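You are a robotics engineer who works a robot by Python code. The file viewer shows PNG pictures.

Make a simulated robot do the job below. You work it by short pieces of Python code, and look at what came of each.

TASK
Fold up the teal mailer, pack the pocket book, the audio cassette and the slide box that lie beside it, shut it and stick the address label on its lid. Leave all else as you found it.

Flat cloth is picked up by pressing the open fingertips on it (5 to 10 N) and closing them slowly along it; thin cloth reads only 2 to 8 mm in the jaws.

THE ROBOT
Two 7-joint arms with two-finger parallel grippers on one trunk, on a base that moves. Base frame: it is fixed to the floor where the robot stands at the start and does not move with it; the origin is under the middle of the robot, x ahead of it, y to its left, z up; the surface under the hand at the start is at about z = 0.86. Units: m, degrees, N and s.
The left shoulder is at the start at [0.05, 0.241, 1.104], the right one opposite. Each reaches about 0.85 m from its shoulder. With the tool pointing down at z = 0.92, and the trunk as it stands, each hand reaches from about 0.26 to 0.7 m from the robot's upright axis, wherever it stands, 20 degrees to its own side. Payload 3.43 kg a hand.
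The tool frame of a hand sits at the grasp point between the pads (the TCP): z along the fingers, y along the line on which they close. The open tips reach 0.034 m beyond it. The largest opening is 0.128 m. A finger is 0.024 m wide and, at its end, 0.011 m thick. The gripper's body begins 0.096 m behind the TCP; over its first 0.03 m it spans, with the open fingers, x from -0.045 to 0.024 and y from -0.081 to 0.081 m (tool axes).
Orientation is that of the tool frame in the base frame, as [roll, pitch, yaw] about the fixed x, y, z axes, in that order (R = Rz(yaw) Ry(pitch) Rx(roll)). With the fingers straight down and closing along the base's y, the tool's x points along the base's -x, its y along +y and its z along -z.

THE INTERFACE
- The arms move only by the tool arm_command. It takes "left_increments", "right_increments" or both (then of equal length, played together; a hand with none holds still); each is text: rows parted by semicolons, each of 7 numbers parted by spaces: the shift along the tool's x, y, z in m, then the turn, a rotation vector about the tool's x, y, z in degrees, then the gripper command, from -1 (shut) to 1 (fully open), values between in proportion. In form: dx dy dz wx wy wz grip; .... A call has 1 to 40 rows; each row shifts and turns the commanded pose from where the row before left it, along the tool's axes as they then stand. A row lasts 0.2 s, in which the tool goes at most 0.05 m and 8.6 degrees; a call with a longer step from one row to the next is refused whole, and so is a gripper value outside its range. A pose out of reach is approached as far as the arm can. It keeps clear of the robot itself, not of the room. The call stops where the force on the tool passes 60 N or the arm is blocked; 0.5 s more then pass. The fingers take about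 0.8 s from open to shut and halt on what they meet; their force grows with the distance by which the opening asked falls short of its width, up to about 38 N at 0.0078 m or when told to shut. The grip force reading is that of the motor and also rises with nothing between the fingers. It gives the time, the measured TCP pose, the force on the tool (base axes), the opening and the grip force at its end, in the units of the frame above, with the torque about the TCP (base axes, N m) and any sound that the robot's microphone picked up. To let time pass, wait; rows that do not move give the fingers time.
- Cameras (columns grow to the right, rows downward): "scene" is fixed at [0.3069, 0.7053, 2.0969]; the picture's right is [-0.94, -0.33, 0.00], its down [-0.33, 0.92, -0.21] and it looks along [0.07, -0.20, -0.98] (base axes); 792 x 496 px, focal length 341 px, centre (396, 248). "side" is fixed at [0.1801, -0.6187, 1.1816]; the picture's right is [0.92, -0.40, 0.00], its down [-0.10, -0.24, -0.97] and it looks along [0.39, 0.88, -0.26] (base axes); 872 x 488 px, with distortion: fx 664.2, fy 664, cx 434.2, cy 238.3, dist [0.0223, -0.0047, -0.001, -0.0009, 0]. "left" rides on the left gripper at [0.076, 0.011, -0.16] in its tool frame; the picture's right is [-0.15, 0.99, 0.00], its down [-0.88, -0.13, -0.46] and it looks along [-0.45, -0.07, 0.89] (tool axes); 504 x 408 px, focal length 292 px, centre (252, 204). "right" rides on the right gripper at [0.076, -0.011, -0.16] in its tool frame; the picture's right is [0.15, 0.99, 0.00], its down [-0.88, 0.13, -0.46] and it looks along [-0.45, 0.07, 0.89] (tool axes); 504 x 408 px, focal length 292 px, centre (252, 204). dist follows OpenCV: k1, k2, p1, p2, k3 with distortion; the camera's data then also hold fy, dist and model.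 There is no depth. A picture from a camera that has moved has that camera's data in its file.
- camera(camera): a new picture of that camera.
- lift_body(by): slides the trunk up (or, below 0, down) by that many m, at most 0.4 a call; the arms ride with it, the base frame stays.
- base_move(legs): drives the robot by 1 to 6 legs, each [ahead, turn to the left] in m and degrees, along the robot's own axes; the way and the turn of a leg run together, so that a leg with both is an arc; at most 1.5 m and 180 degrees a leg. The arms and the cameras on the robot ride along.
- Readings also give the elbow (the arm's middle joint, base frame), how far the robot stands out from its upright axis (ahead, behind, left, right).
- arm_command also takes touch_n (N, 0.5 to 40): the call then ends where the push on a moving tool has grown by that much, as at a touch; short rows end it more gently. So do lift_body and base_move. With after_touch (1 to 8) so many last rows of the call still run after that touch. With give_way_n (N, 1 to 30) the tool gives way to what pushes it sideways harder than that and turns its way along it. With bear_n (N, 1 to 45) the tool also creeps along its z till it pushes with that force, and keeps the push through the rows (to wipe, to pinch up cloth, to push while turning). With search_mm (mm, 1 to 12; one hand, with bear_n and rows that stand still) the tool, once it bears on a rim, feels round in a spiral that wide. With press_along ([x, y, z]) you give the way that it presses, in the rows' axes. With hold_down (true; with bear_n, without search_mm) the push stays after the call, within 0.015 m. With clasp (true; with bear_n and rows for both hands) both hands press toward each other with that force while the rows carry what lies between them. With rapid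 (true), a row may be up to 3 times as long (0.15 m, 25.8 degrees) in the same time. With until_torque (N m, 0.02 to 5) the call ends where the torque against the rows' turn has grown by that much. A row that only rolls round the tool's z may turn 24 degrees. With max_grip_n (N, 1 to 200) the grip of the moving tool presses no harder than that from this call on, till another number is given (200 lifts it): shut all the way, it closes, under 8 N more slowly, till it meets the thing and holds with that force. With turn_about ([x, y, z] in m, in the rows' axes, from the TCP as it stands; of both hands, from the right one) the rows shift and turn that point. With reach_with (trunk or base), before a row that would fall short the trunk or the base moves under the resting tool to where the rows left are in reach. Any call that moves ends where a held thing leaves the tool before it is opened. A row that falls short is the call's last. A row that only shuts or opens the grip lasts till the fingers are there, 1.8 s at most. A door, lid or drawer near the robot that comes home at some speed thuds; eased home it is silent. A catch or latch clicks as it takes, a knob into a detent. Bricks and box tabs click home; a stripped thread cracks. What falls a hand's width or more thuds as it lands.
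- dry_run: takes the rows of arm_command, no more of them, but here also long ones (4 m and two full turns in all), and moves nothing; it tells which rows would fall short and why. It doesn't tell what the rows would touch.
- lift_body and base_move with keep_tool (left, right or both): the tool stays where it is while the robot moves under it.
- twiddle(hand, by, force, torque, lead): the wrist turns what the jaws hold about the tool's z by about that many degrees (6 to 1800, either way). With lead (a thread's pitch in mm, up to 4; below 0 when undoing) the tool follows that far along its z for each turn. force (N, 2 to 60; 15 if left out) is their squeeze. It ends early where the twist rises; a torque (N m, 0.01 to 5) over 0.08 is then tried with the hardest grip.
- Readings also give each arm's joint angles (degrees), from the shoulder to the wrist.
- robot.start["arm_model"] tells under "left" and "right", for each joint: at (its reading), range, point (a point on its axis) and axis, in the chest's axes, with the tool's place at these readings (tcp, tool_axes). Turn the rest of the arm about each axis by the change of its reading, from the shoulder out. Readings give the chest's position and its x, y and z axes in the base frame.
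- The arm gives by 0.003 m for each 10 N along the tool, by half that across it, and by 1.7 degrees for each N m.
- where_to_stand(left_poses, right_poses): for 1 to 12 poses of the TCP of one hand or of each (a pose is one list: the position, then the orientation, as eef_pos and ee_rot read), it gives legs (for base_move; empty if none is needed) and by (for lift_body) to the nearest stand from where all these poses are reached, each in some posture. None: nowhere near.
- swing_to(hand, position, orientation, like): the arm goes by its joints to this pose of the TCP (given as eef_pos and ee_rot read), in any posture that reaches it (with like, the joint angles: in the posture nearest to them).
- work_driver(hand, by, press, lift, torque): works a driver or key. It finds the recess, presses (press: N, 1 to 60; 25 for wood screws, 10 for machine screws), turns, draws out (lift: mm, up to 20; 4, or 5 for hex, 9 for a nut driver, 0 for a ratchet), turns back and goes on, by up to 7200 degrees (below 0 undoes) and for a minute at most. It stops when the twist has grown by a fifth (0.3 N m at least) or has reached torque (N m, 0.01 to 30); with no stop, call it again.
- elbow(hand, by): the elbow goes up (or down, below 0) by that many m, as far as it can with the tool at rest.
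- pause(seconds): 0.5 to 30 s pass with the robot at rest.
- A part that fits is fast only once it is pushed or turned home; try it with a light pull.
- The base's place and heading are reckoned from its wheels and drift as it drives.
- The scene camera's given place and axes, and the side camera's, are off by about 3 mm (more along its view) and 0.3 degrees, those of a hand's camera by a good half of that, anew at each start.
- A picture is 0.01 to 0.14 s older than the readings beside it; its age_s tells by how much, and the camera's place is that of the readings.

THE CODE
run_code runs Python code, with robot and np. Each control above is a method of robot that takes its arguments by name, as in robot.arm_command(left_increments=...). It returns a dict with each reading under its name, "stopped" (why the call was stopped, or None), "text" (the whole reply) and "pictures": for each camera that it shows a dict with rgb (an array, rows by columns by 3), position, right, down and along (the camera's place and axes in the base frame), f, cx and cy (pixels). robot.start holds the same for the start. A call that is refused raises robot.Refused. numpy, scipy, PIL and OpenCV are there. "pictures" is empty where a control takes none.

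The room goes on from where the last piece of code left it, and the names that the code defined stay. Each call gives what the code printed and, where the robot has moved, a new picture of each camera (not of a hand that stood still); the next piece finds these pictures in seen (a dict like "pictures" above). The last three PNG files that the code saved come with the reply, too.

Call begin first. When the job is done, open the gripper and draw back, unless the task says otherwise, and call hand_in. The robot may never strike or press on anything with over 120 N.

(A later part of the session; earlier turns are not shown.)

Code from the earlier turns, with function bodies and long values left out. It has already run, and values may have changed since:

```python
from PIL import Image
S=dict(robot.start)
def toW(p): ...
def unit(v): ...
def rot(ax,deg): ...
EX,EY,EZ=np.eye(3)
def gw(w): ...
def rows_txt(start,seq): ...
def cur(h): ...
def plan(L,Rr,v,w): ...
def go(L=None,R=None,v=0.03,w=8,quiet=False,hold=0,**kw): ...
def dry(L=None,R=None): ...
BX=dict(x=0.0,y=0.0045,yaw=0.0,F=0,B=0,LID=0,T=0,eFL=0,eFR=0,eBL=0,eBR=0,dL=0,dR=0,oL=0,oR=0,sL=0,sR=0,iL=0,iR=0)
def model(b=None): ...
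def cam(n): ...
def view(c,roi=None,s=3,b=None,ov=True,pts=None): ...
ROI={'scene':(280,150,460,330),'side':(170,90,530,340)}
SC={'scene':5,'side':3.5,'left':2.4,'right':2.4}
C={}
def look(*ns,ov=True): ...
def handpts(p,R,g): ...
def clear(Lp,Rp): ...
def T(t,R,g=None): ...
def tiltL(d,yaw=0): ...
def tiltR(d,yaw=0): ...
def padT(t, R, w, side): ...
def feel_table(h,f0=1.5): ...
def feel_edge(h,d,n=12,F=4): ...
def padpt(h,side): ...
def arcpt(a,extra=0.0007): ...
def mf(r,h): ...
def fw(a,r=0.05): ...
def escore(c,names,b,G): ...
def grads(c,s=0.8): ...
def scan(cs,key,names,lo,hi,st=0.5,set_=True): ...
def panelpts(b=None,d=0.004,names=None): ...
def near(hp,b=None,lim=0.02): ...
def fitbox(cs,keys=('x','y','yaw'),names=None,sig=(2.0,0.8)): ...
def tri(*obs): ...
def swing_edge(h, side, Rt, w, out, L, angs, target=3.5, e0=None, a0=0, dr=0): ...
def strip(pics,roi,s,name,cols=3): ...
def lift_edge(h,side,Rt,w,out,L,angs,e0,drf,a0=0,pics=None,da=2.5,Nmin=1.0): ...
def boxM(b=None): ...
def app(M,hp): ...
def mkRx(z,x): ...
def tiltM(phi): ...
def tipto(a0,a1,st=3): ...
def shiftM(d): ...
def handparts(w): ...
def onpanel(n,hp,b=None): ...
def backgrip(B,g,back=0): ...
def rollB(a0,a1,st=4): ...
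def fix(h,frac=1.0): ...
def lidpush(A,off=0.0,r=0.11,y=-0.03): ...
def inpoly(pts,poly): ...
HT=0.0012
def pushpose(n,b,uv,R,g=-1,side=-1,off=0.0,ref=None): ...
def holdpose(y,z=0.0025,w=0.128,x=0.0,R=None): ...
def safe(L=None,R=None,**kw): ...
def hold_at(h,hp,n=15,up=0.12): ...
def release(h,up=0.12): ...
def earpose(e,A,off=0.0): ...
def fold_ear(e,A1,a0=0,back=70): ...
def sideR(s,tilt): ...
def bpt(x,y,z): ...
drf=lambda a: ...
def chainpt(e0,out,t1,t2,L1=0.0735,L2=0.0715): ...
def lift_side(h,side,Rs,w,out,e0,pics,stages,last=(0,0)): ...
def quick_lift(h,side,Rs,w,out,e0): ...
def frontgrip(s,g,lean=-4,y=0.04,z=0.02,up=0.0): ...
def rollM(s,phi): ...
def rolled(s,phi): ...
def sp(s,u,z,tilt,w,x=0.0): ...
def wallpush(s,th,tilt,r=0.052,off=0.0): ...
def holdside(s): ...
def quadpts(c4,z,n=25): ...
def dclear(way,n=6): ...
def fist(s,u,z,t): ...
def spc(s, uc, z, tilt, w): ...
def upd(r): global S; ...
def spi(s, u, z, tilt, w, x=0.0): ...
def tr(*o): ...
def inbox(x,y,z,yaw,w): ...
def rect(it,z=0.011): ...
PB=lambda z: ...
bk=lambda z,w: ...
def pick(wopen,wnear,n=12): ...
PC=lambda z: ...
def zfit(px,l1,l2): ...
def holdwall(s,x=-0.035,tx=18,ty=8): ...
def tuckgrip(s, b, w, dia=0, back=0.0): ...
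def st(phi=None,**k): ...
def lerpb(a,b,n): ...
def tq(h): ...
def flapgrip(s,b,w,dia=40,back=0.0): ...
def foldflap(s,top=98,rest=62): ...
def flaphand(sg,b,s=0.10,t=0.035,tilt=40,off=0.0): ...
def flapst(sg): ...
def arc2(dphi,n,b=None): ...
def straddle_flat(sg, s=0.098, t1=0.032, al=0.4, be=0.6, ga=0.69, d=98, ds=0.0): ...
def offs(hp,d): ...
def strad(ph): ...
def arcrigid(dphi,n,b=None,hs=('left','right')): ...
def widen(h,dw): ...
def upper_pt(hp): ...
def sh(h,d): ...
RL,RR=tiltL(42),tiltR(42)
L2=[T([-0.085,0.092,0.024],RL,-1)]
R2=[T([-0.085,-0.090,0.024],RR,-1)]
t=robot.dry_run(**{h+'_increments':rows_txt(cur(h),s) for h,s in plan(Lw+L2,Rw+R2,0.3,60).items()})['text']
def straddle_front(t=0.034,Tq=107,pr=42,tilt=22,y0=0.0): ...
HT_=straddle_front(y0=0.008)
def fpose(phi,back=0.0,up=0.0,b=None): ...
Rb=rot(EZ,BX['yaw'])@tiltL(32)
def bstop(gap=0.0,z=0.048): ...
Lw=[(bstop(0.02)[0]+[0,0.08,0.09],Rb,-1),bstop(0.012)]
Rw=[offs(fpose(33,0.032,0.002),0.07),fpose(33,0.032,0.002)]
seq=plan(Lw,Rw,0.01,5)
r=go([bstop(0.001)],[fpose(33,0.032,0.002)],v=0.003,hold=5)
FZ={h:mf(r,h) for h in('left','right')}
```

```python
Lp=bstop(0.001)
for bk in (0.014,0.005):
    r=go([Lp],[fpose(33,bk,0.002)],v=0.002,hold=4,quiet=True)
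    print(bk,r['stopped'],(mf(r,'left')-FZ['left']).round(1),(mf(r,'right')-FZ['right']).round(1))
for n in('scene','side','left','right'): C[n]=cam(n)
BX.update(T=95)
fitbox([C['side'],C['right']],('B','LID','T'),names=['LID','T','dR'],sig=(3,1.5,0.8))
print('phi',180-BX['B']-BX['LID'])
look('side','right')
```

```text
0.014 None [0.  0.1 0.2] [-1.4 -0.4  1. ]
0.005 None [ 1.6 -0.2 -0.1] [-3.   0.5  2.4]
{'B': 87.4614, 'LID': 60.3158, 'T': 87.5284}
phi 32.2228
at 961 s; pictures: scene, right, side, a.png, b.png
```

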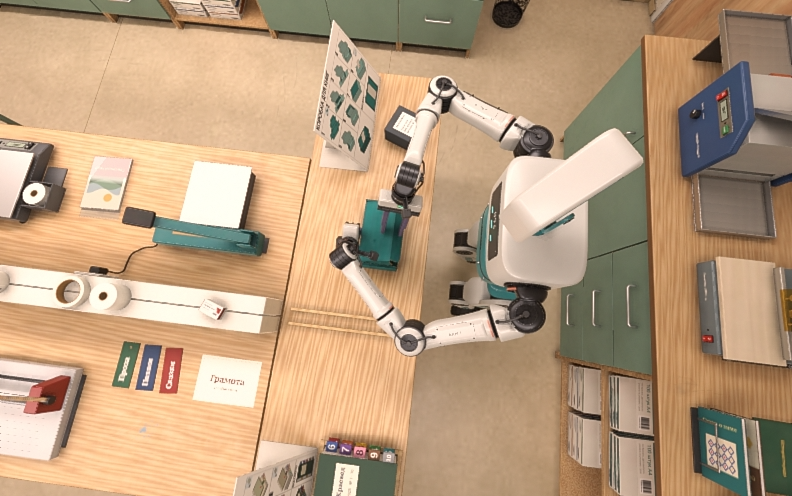

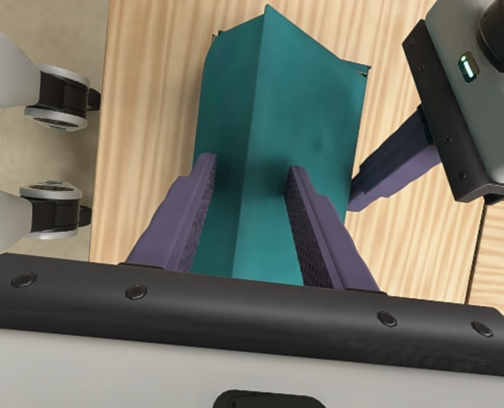

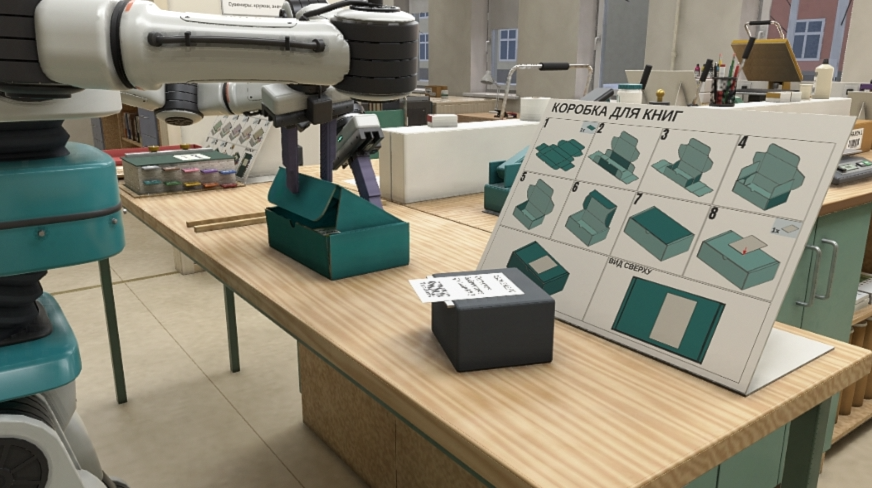

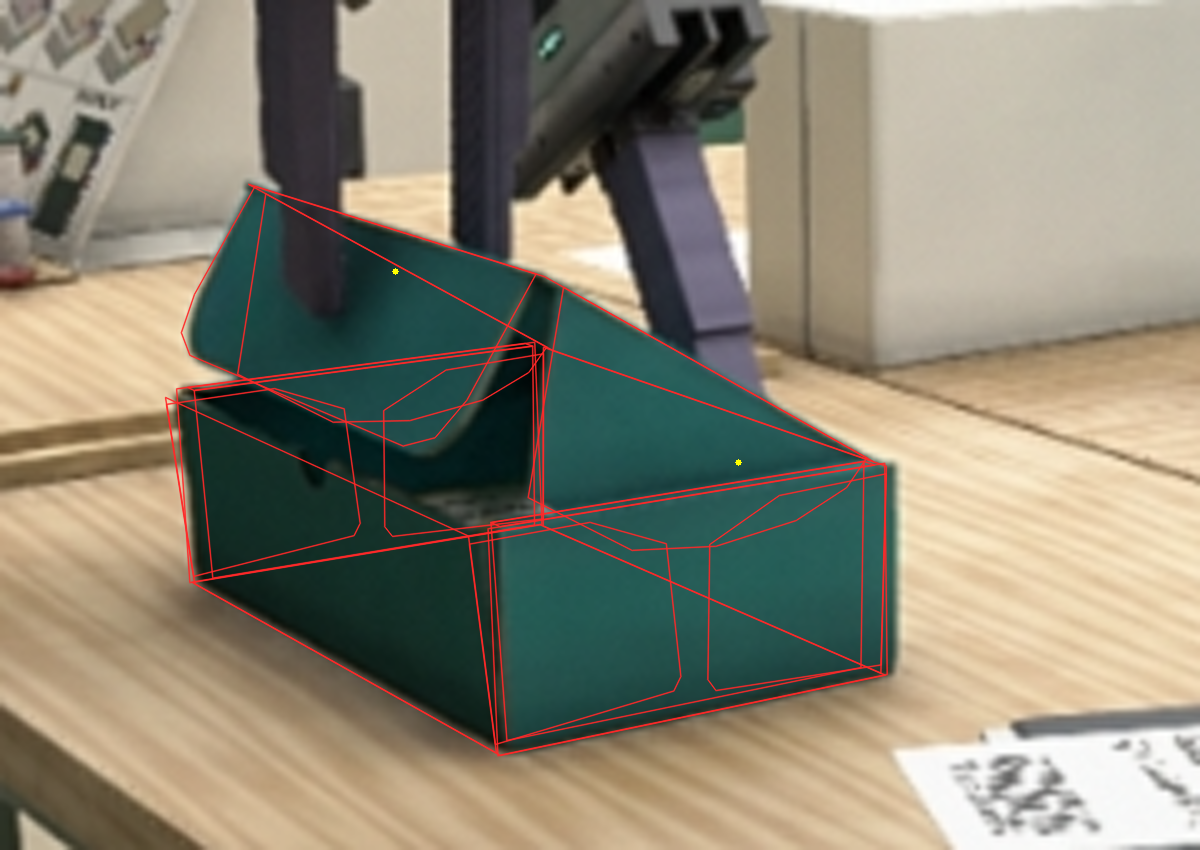

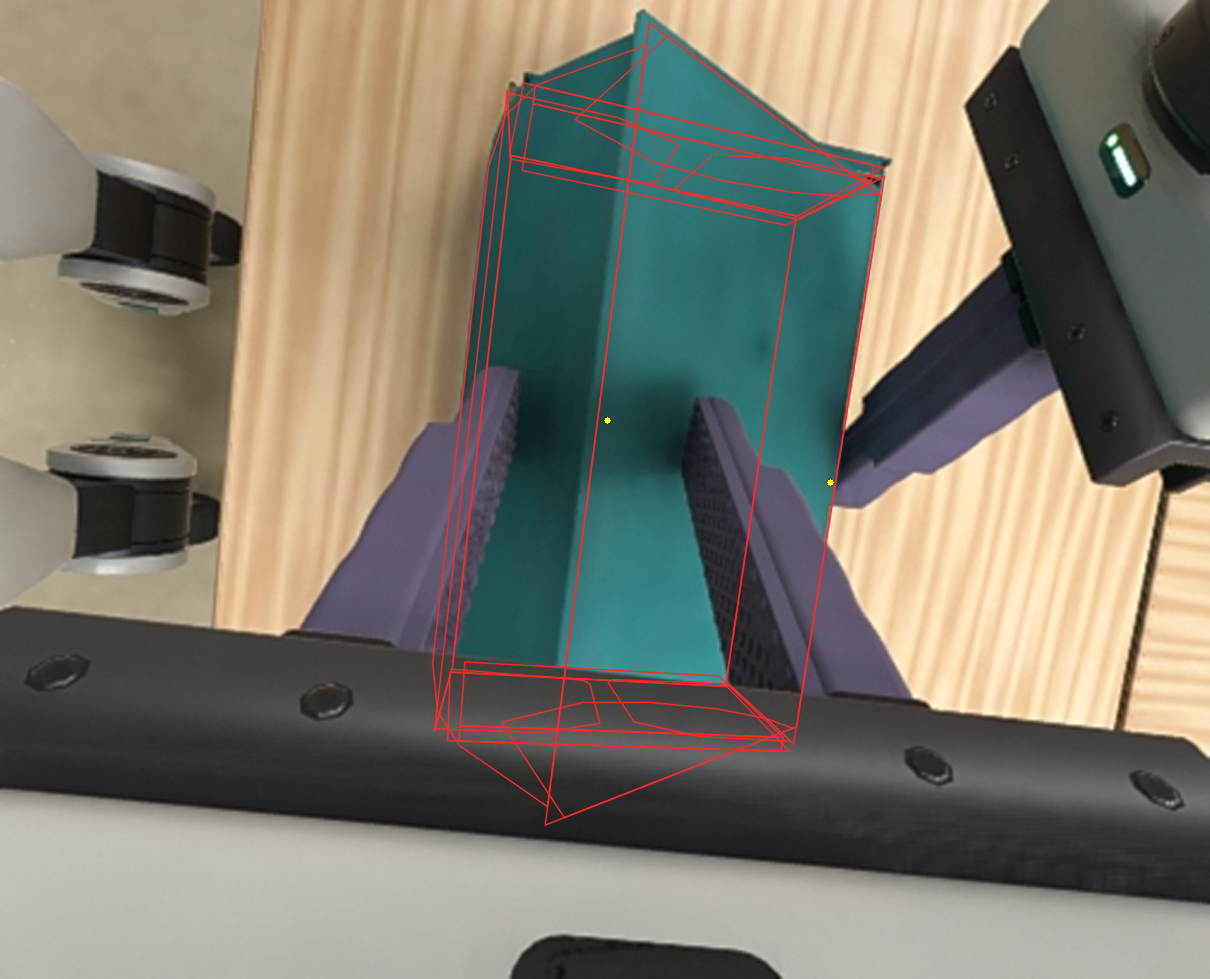

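```python
bplan=dict(BX); bplan.update(B=91.5,LID=55.5)
BX.update(x=0.0047,B=91,LID=57.5,T=92,F=87)
fitbox([C['side'],C['scene']],('x','F','B','LID','T'),names=['base','F','oR','oL','LID','T','dR'],sig=(1.5,0.8))
print('phi',180-BX['B']-BX['LID'])
r=go([Lp],[fpose(33,-0.004,0.002,b=bplan)],v=0.0015,hold=4,quiet=True)
print(r['stopped'],(mf(r,'left')-FZ['left']).round(1),(mf(r,'right')-FZ['right']).round(1))
for n in('scene','side','right'): C[n]=cam(n)
BX.update(T=106)
fitbox([C['side'],C['scene']],('x','F','B','LID','T'),names=['base','F','oR','oL','LID','T','dR'],sig=(2,0.8))
print('phi',180-BX['B']-BX['LID'])
def tuckinfo(b=None):
    b=b or BX; m=model(b); Mi=np.linalg.inv(boxM(b))
    tp=(Mi@np.r_[m['T'][4],1])[:3]; fw=(Mi@np.r_[m['F'][2],1])[:3]
    return 'tip inside wall by %.1f mm, above its top by %.1f mm'%((tp[0]-fw[0])*1000-2.3,(tp[2]-fw[2])*1000)
print(tuckinfo())
look('side','right')
Image.fromarray(view(C['side'],ROI['side'],SC['side'],ov=False)).save('c.png')
```

```text
{'x': 0.0041, 'F': 87.5872, 'B': 88.6747, 'LID': 59.3272, 'T': 90.8099}
phi 31.9981
None [ 2.5 -0.2 -0.4] [-4.3 -0.8  2.2]
{'x': 0.0041, 'F': 88.4855, 'B': 88.4649, 'LID': 59.9955, 'T': 97.3625}
phi 31.5396
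tip inside wall by -2.0 mm, above its top by 14.0 mm
at 963 s; pictures: scene, right, side, a.png, b.png, c.png
```

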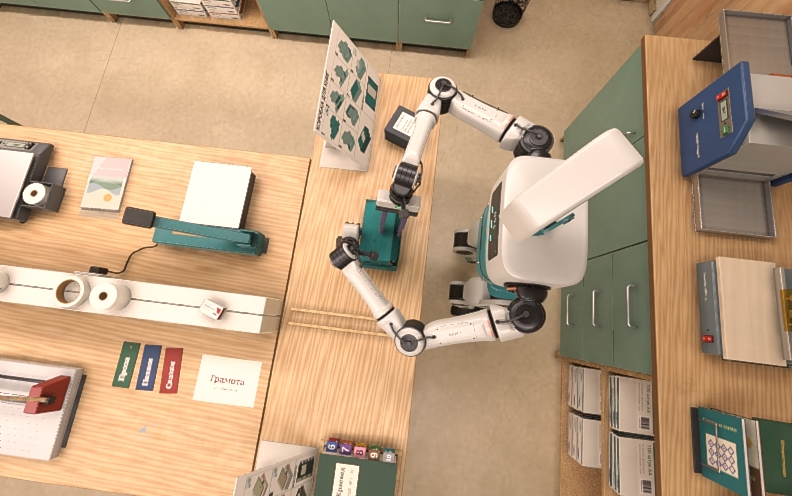

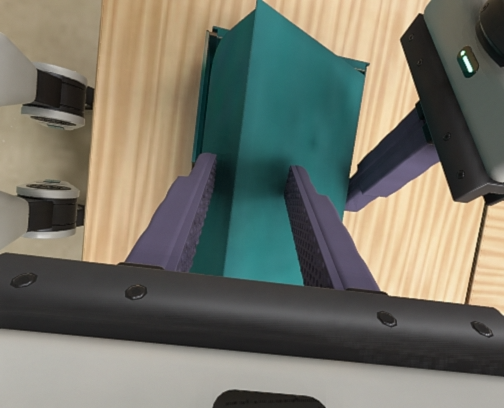

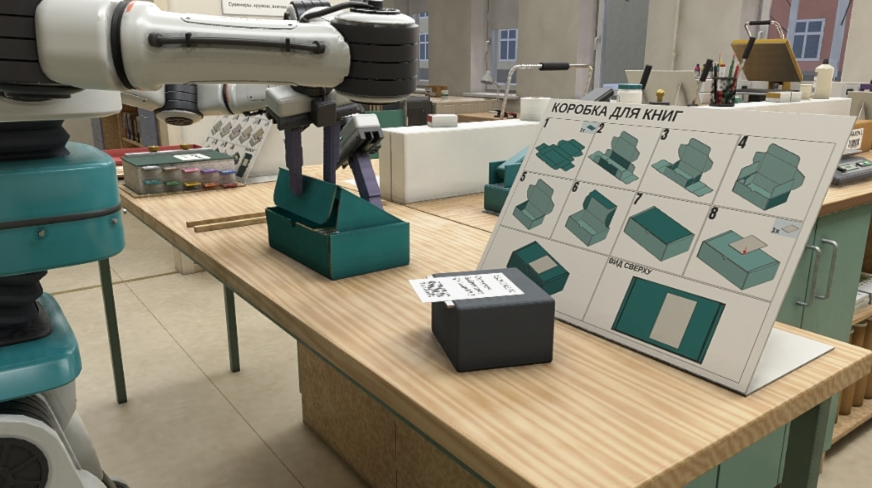

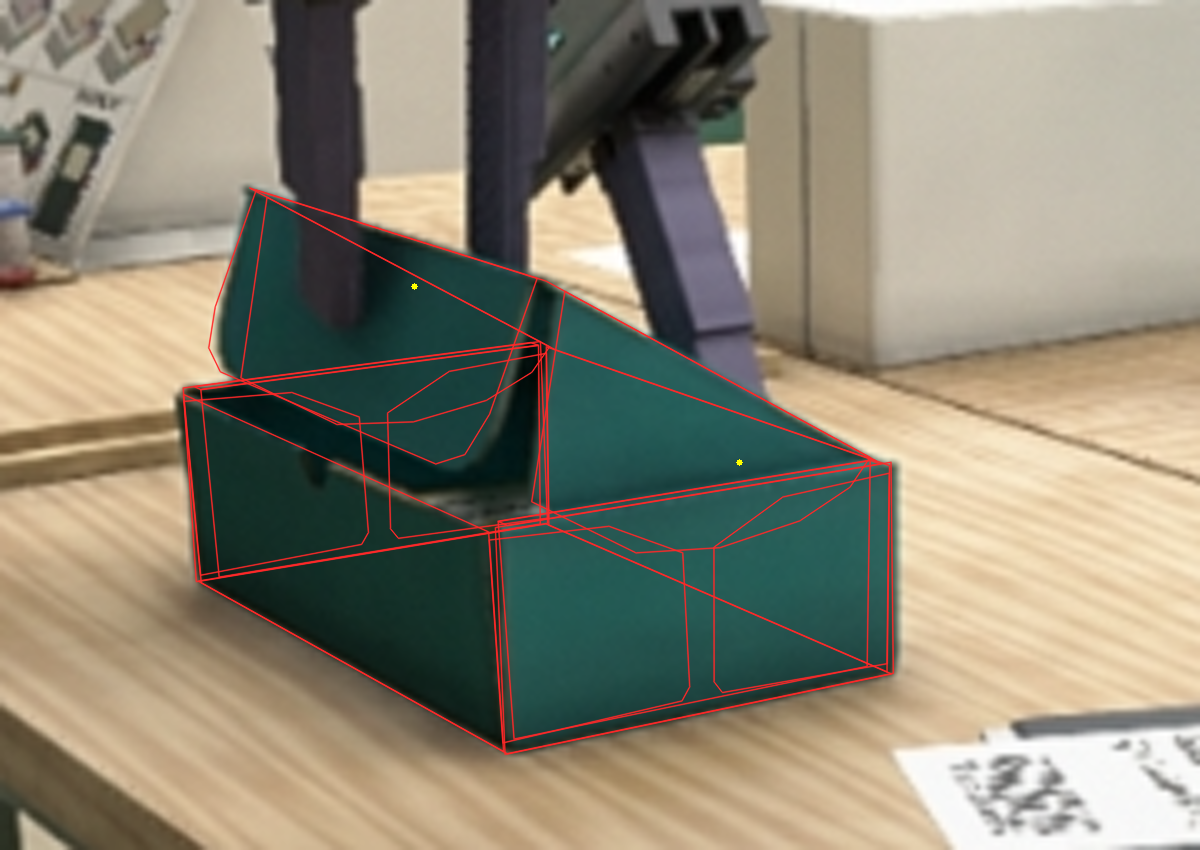

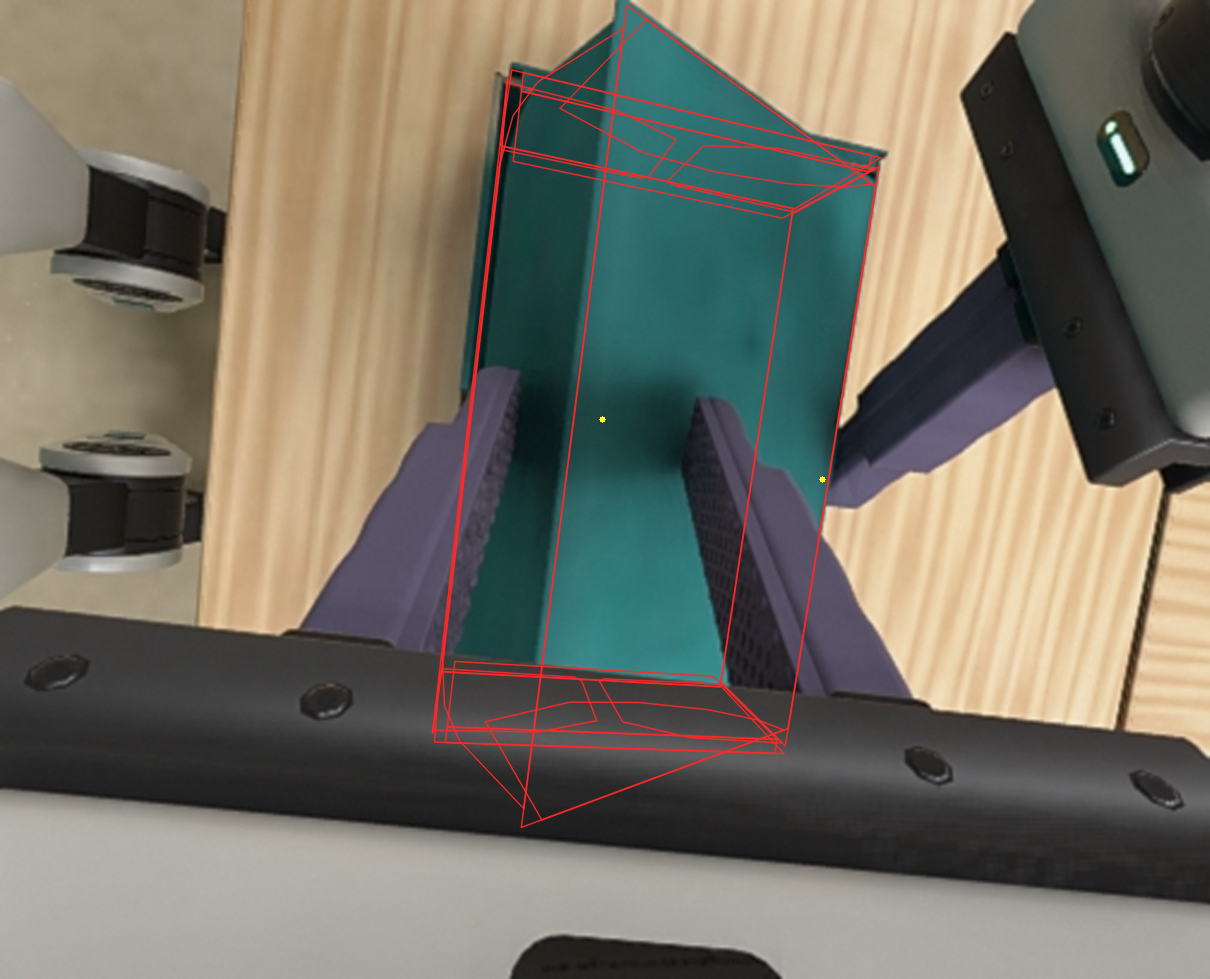

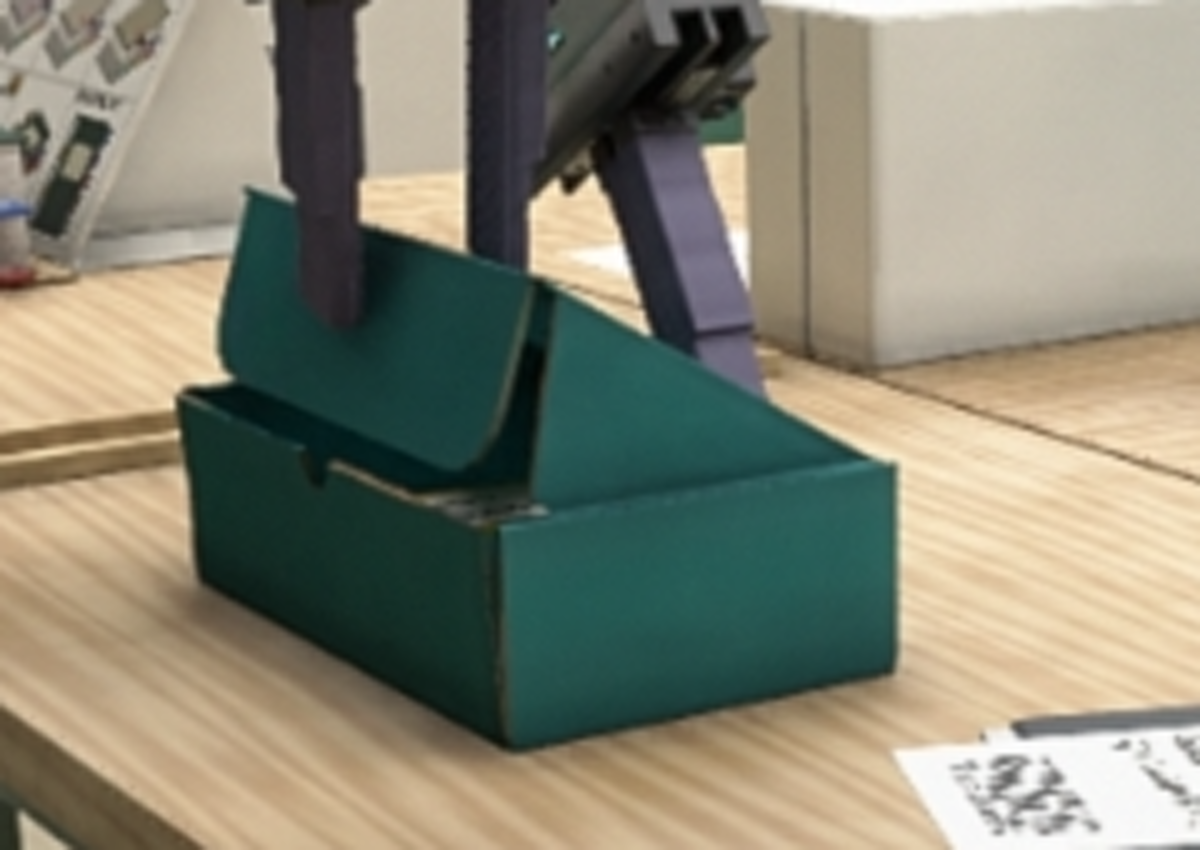

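```python
BX.update(T=102,F=87.5,B=89,LID=59.5)
r=go([Lp],[fpose(33,-0.007,0.002,b=bplan)],v=0.0015,hold=3,quiet=True)
print(r['stopped'],(mf(r,'left')-FZ['left']).round(1),(mf(r,'right')-FZ['right']).round(1))
for k in range(3):
    Rw,=arcrigid(3.5,2,hs=('right',))
    r=go([Lp]*2,Rw,v=0.003,w=2,hold=4,quiet=True)
    fr=(mf(r,'right')-FZ['right']).round(1)
    print(k,r['stopped'],(mf(r,'left')-FZ['left']).round(1),fr)
    if fr[2]>7: break
BX.update(st(33-3.5*(k+1),T=106))
look('side','right')
Image.fromarray(view(C['side'],ROI['side'],SC['side'],ov=False)).save('c.png')
```

```text
None [ 2.9 -0.4 -0.5] [-4.7 -0.1  2.4]
0 None [ 2.8  0.3 -0.5] [-3.6 -1.2  2.2]
1 None [ 2.7 -0.3 -0.6] [-3.9 -0.7  2.1]
2 None [ 3.   0.1 -0.4] [-3.3 -0.8  2.3]
at 969 s; pictures: scene, right, side, a.png, b.png, c.png
```

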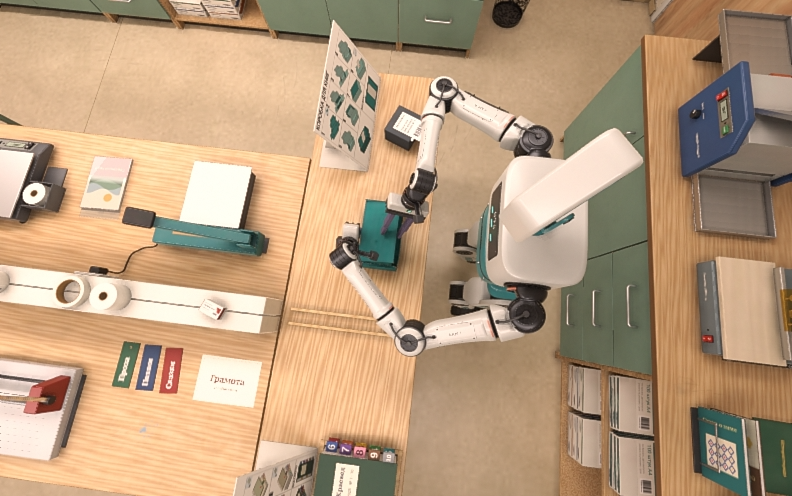

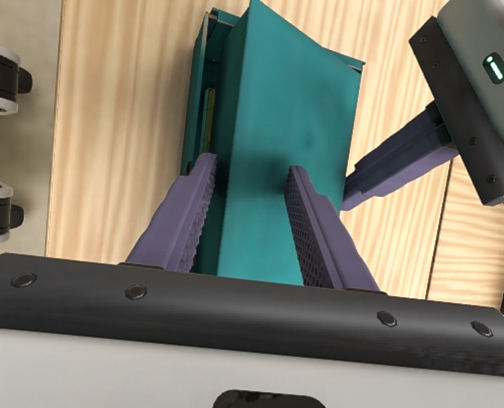

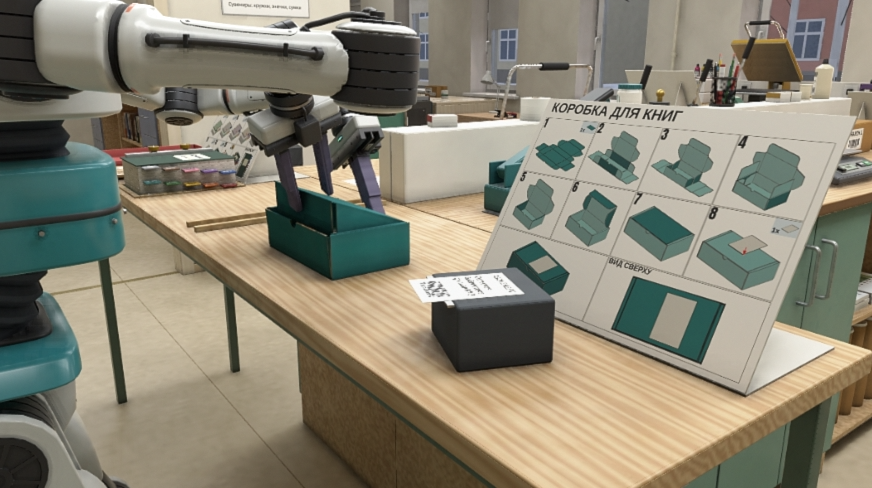

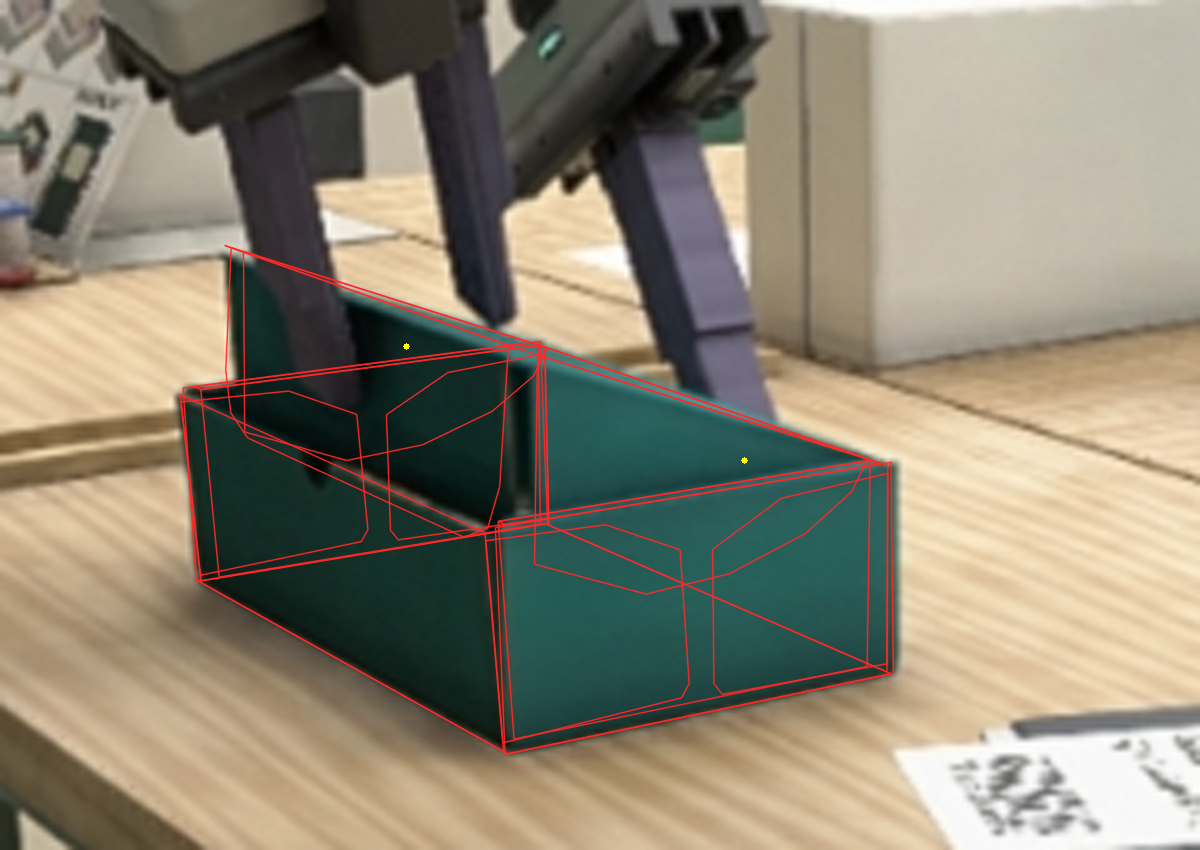

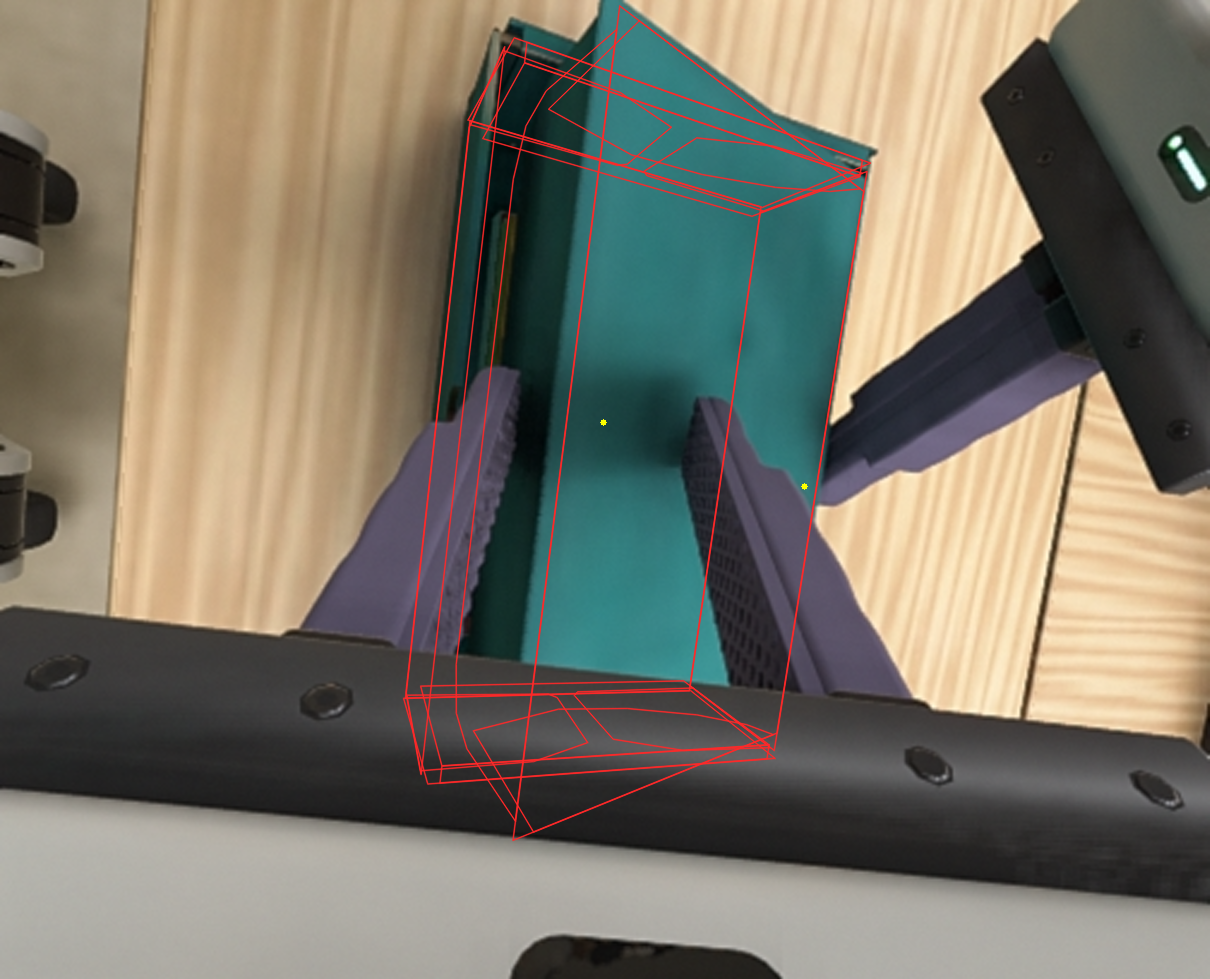

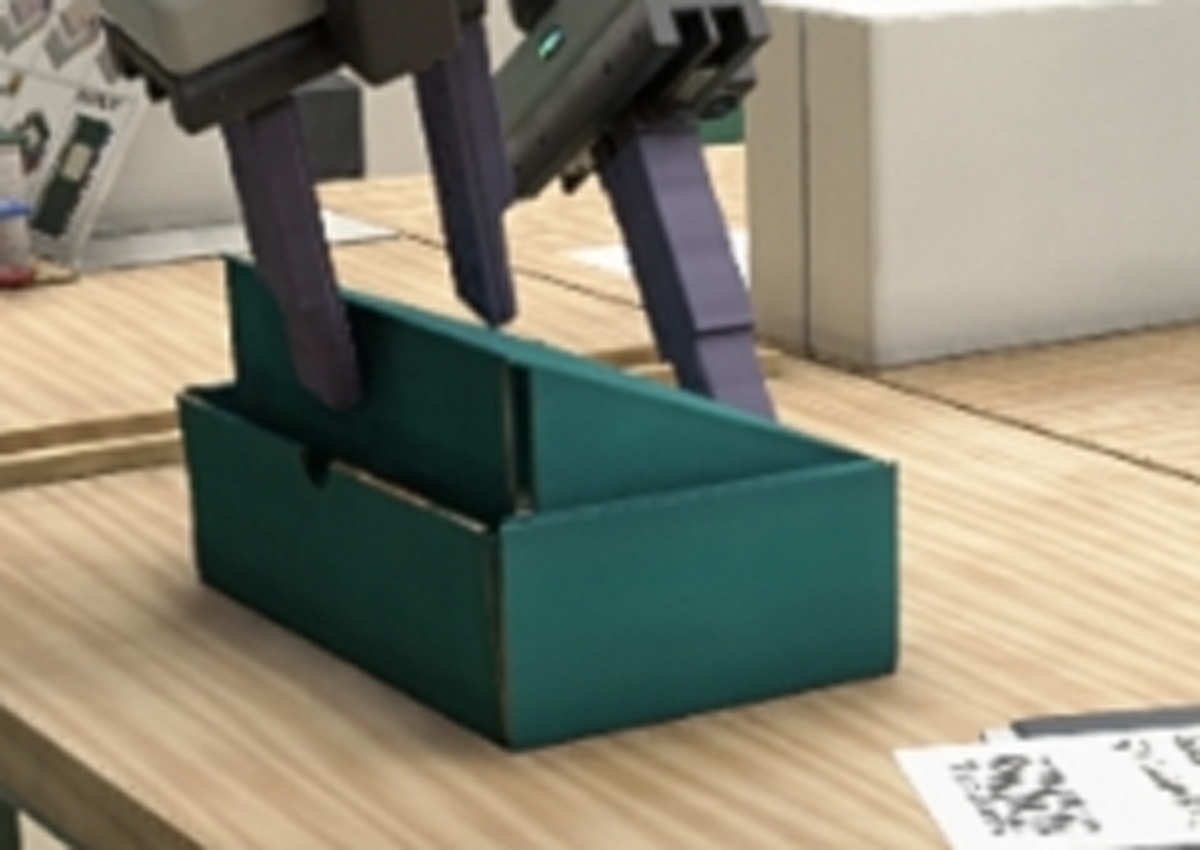

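```python
BX.update(st(21,T=110))
Rw,=arcrigid(2.5,2,hs=('right',))
r=go([Lp]*2,Rw,v=0.003,w=2,hold=2,quiet=True)
BX.update(st(18.5))
model(); M=model.M['LID']; es=M[:3,0]; nn=-M[:3,2]
p,R,g=cur('right')
f,_=handpts(p,R,g); up=((f-p)@R[:,1])>0; gap=((f[up]-M[:3,3])@nn).min()+0.001-HT; print('gap',gap)
r=go([Lp]*2,[(p+0.010*es-nn*gap,R,g),(p+0.028*es-nn*gap,R,g)],v=0.002,hold=4)
print((mf(r,'left')-FZ['left']).round(1),(mf(r,'right')-FZ['right']).round(1))
BX.update(T=100)
look('side','right')
Image.fromarray(view(C['side'],ROI['side'],SC['side'],ov=False)).save('c.png')
```

```text
gap 0.001384392672555011
t 974.3 stopped None []
  l tcp [0.0854 0.008  0.0767] tip [ 0.0853 -0.0098  0.0477] z [-0.   -0.52 -0.85] y [ 0.    0.85 -0.52] F [ 0.  -0.4  0.3] w 0.0 J [  72   21  -70   71  -88   74 -136]
  r tcp [-0.0704 -0.0071  0.1314] tip [-0.0585  0.0055  0.1021] z [ 0.35  0.37 -0.86] y [ 0.93 -0.01  0.37] F [-0.  -0.2 -0.2] w 0.0479 J [  86   33  -87  128 -116   73    4]
[-0.1  0.  -0.4] [ 0.3 -0.5  0.4]
at 974 s; pictures: scene, right, side, a.png, b.png, c.png
```

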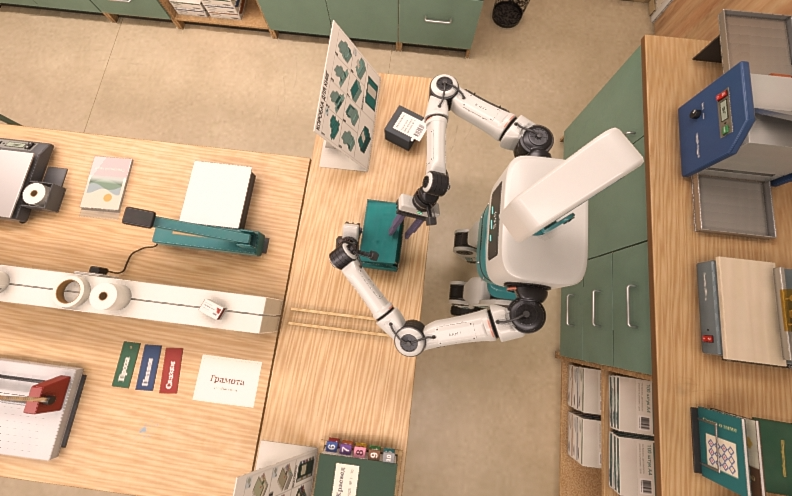

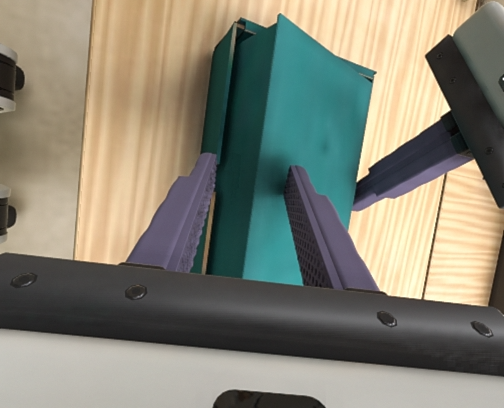

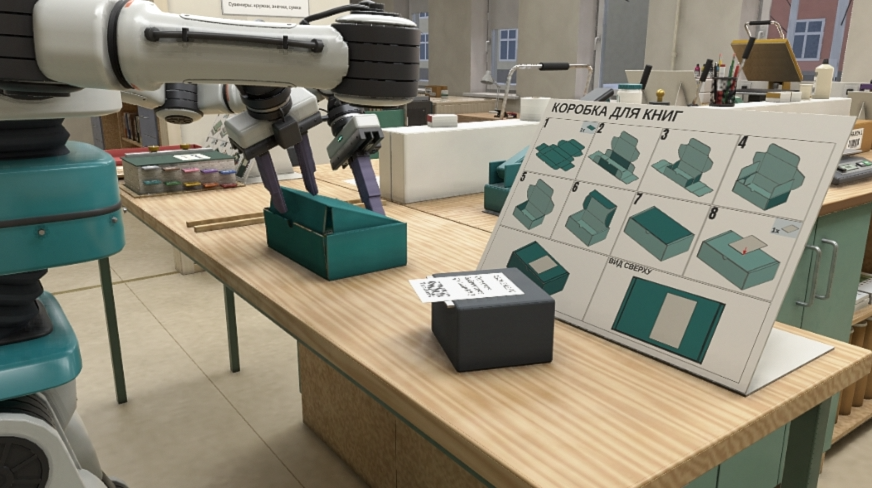

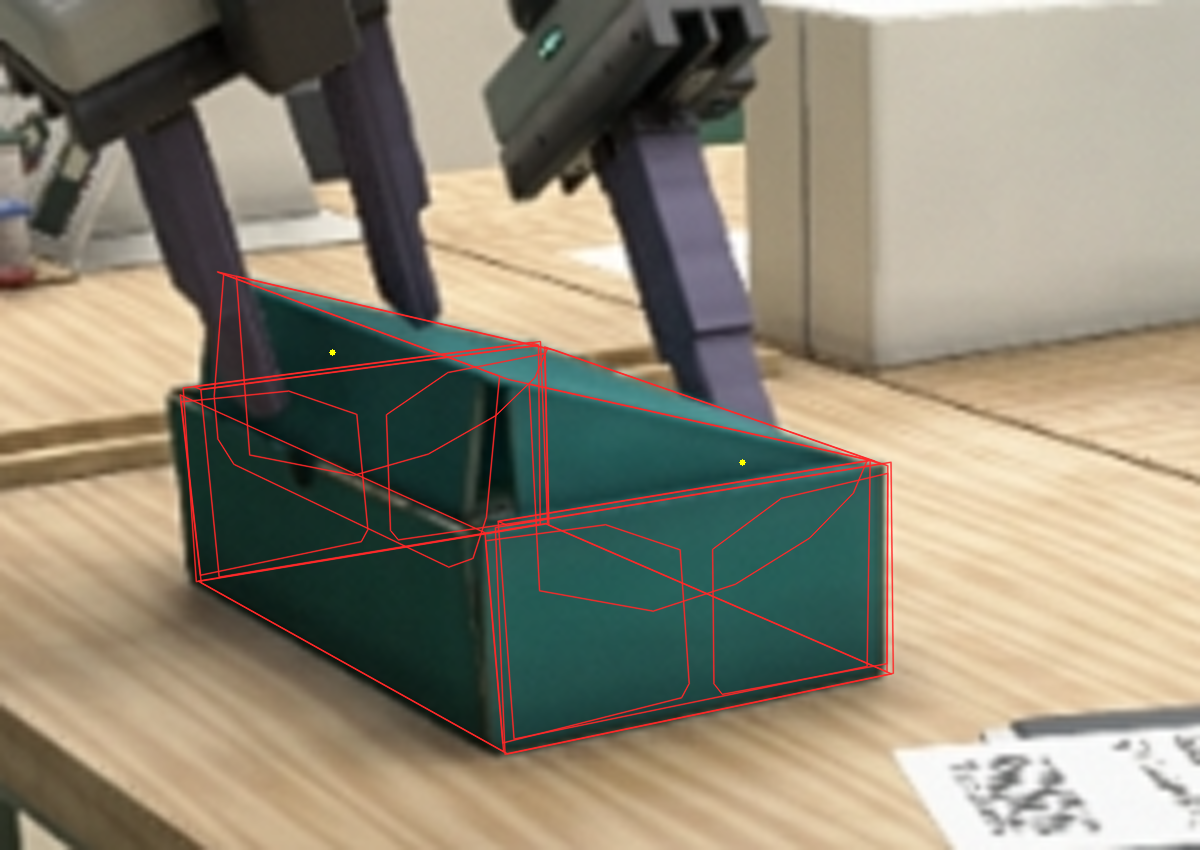

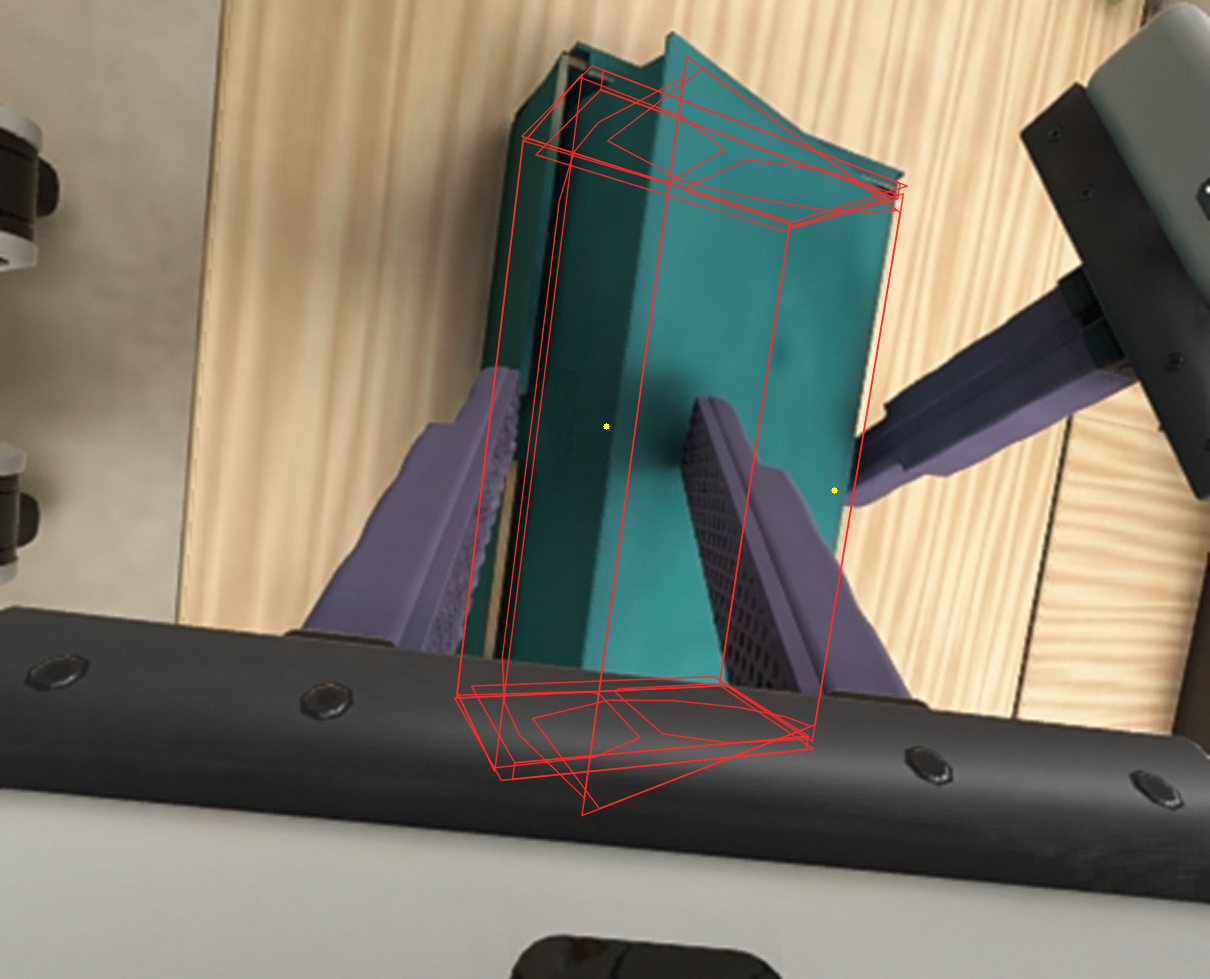

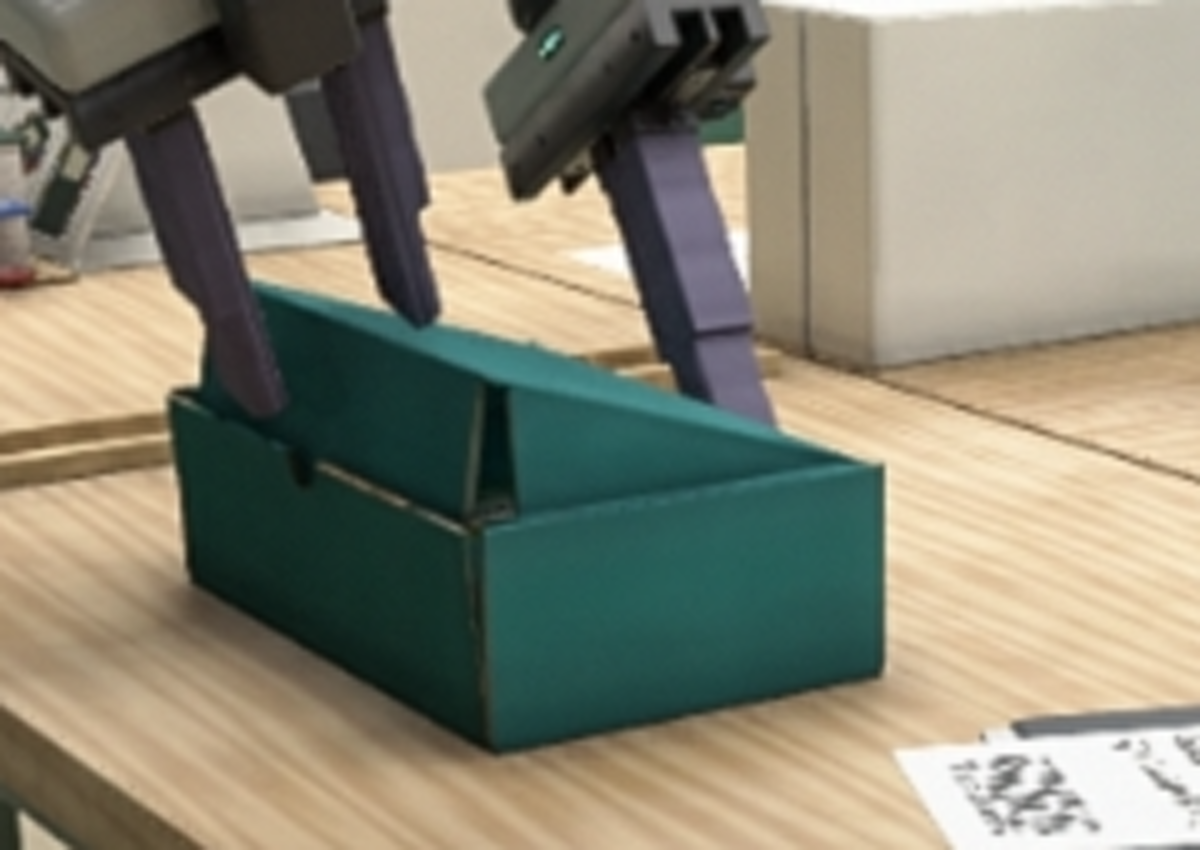

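```python
BX.update(x=0.001,F=85,B=91); BX.update(st(18))
fitbox([C['side'],seen['scene']],('x','F','B','LID'),names=['base','F','oR','oL','LID','dR'],sig=(2,0.8))
ph=180-BX['B']-BX['LID']; print('phi',ph)
hp=widen('right',0.02); e=upper_pt(hp)
model(); c=(model.M['B']@[0.138,0,0.001,1])[:3]; ax=rot(EZ,BX['yaw'])@EY
print('upper finger',e.round(4),'radius',np.linalg.norm((e-c)[[0,2]]))
def lidpress(a): return (hp[0]+c+rot(ax,-a)@(e-c)-e,hp[1],hp[2])
print([near(lidpress(a),st(ph-a),0.012) for a in(0,9,ph)])
go(R=[hp],v=0.002,hold=3,quiet=True)
for p_ in (14,10,6,3):
    r=go(R=[lidpress(ph-p_)],v=0.003,hold=4,quiet=True)
    fr=(mf(r,'right')-FZ['right']).round(1)
    print(p_,r['stopped'],(mf(r,'left')-FZ['left']).round(1),fr)
    BX.update(st(p_,T=90))
    if fr[2]>8: break
look('side','right')
Image.fromarray(view(C['side'],ROI['side'],SC['side'],ov=False)).save('c.png')
```

```text
{'x': 0.0001, 'F': 89.1743, 'B': 89.2203, 'LID': 71.8838}
phi 18.89590000000001
upper finger [-0.0363 -0.0046  0.1081] radius 0.11325119400143774
[['f-LID 2'], ['f-LID 2'], ['f-LID 2']]
14 None [-0.3 -0.2 -0.2] [ 1.  -1.7  2.4]
10 None [ 0.2 -0.1  0.2] [ 0.1 -0.6  2.3]
6 None [-0.1 -0.5  0.2] [1.3 0.2 2. ]
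3 None [ 0.3 -0.2 -0.2] [-0.1 -0.2  2. ]
at 982 s; pictures: scene, right, side, a.png, b.png, c.png
```

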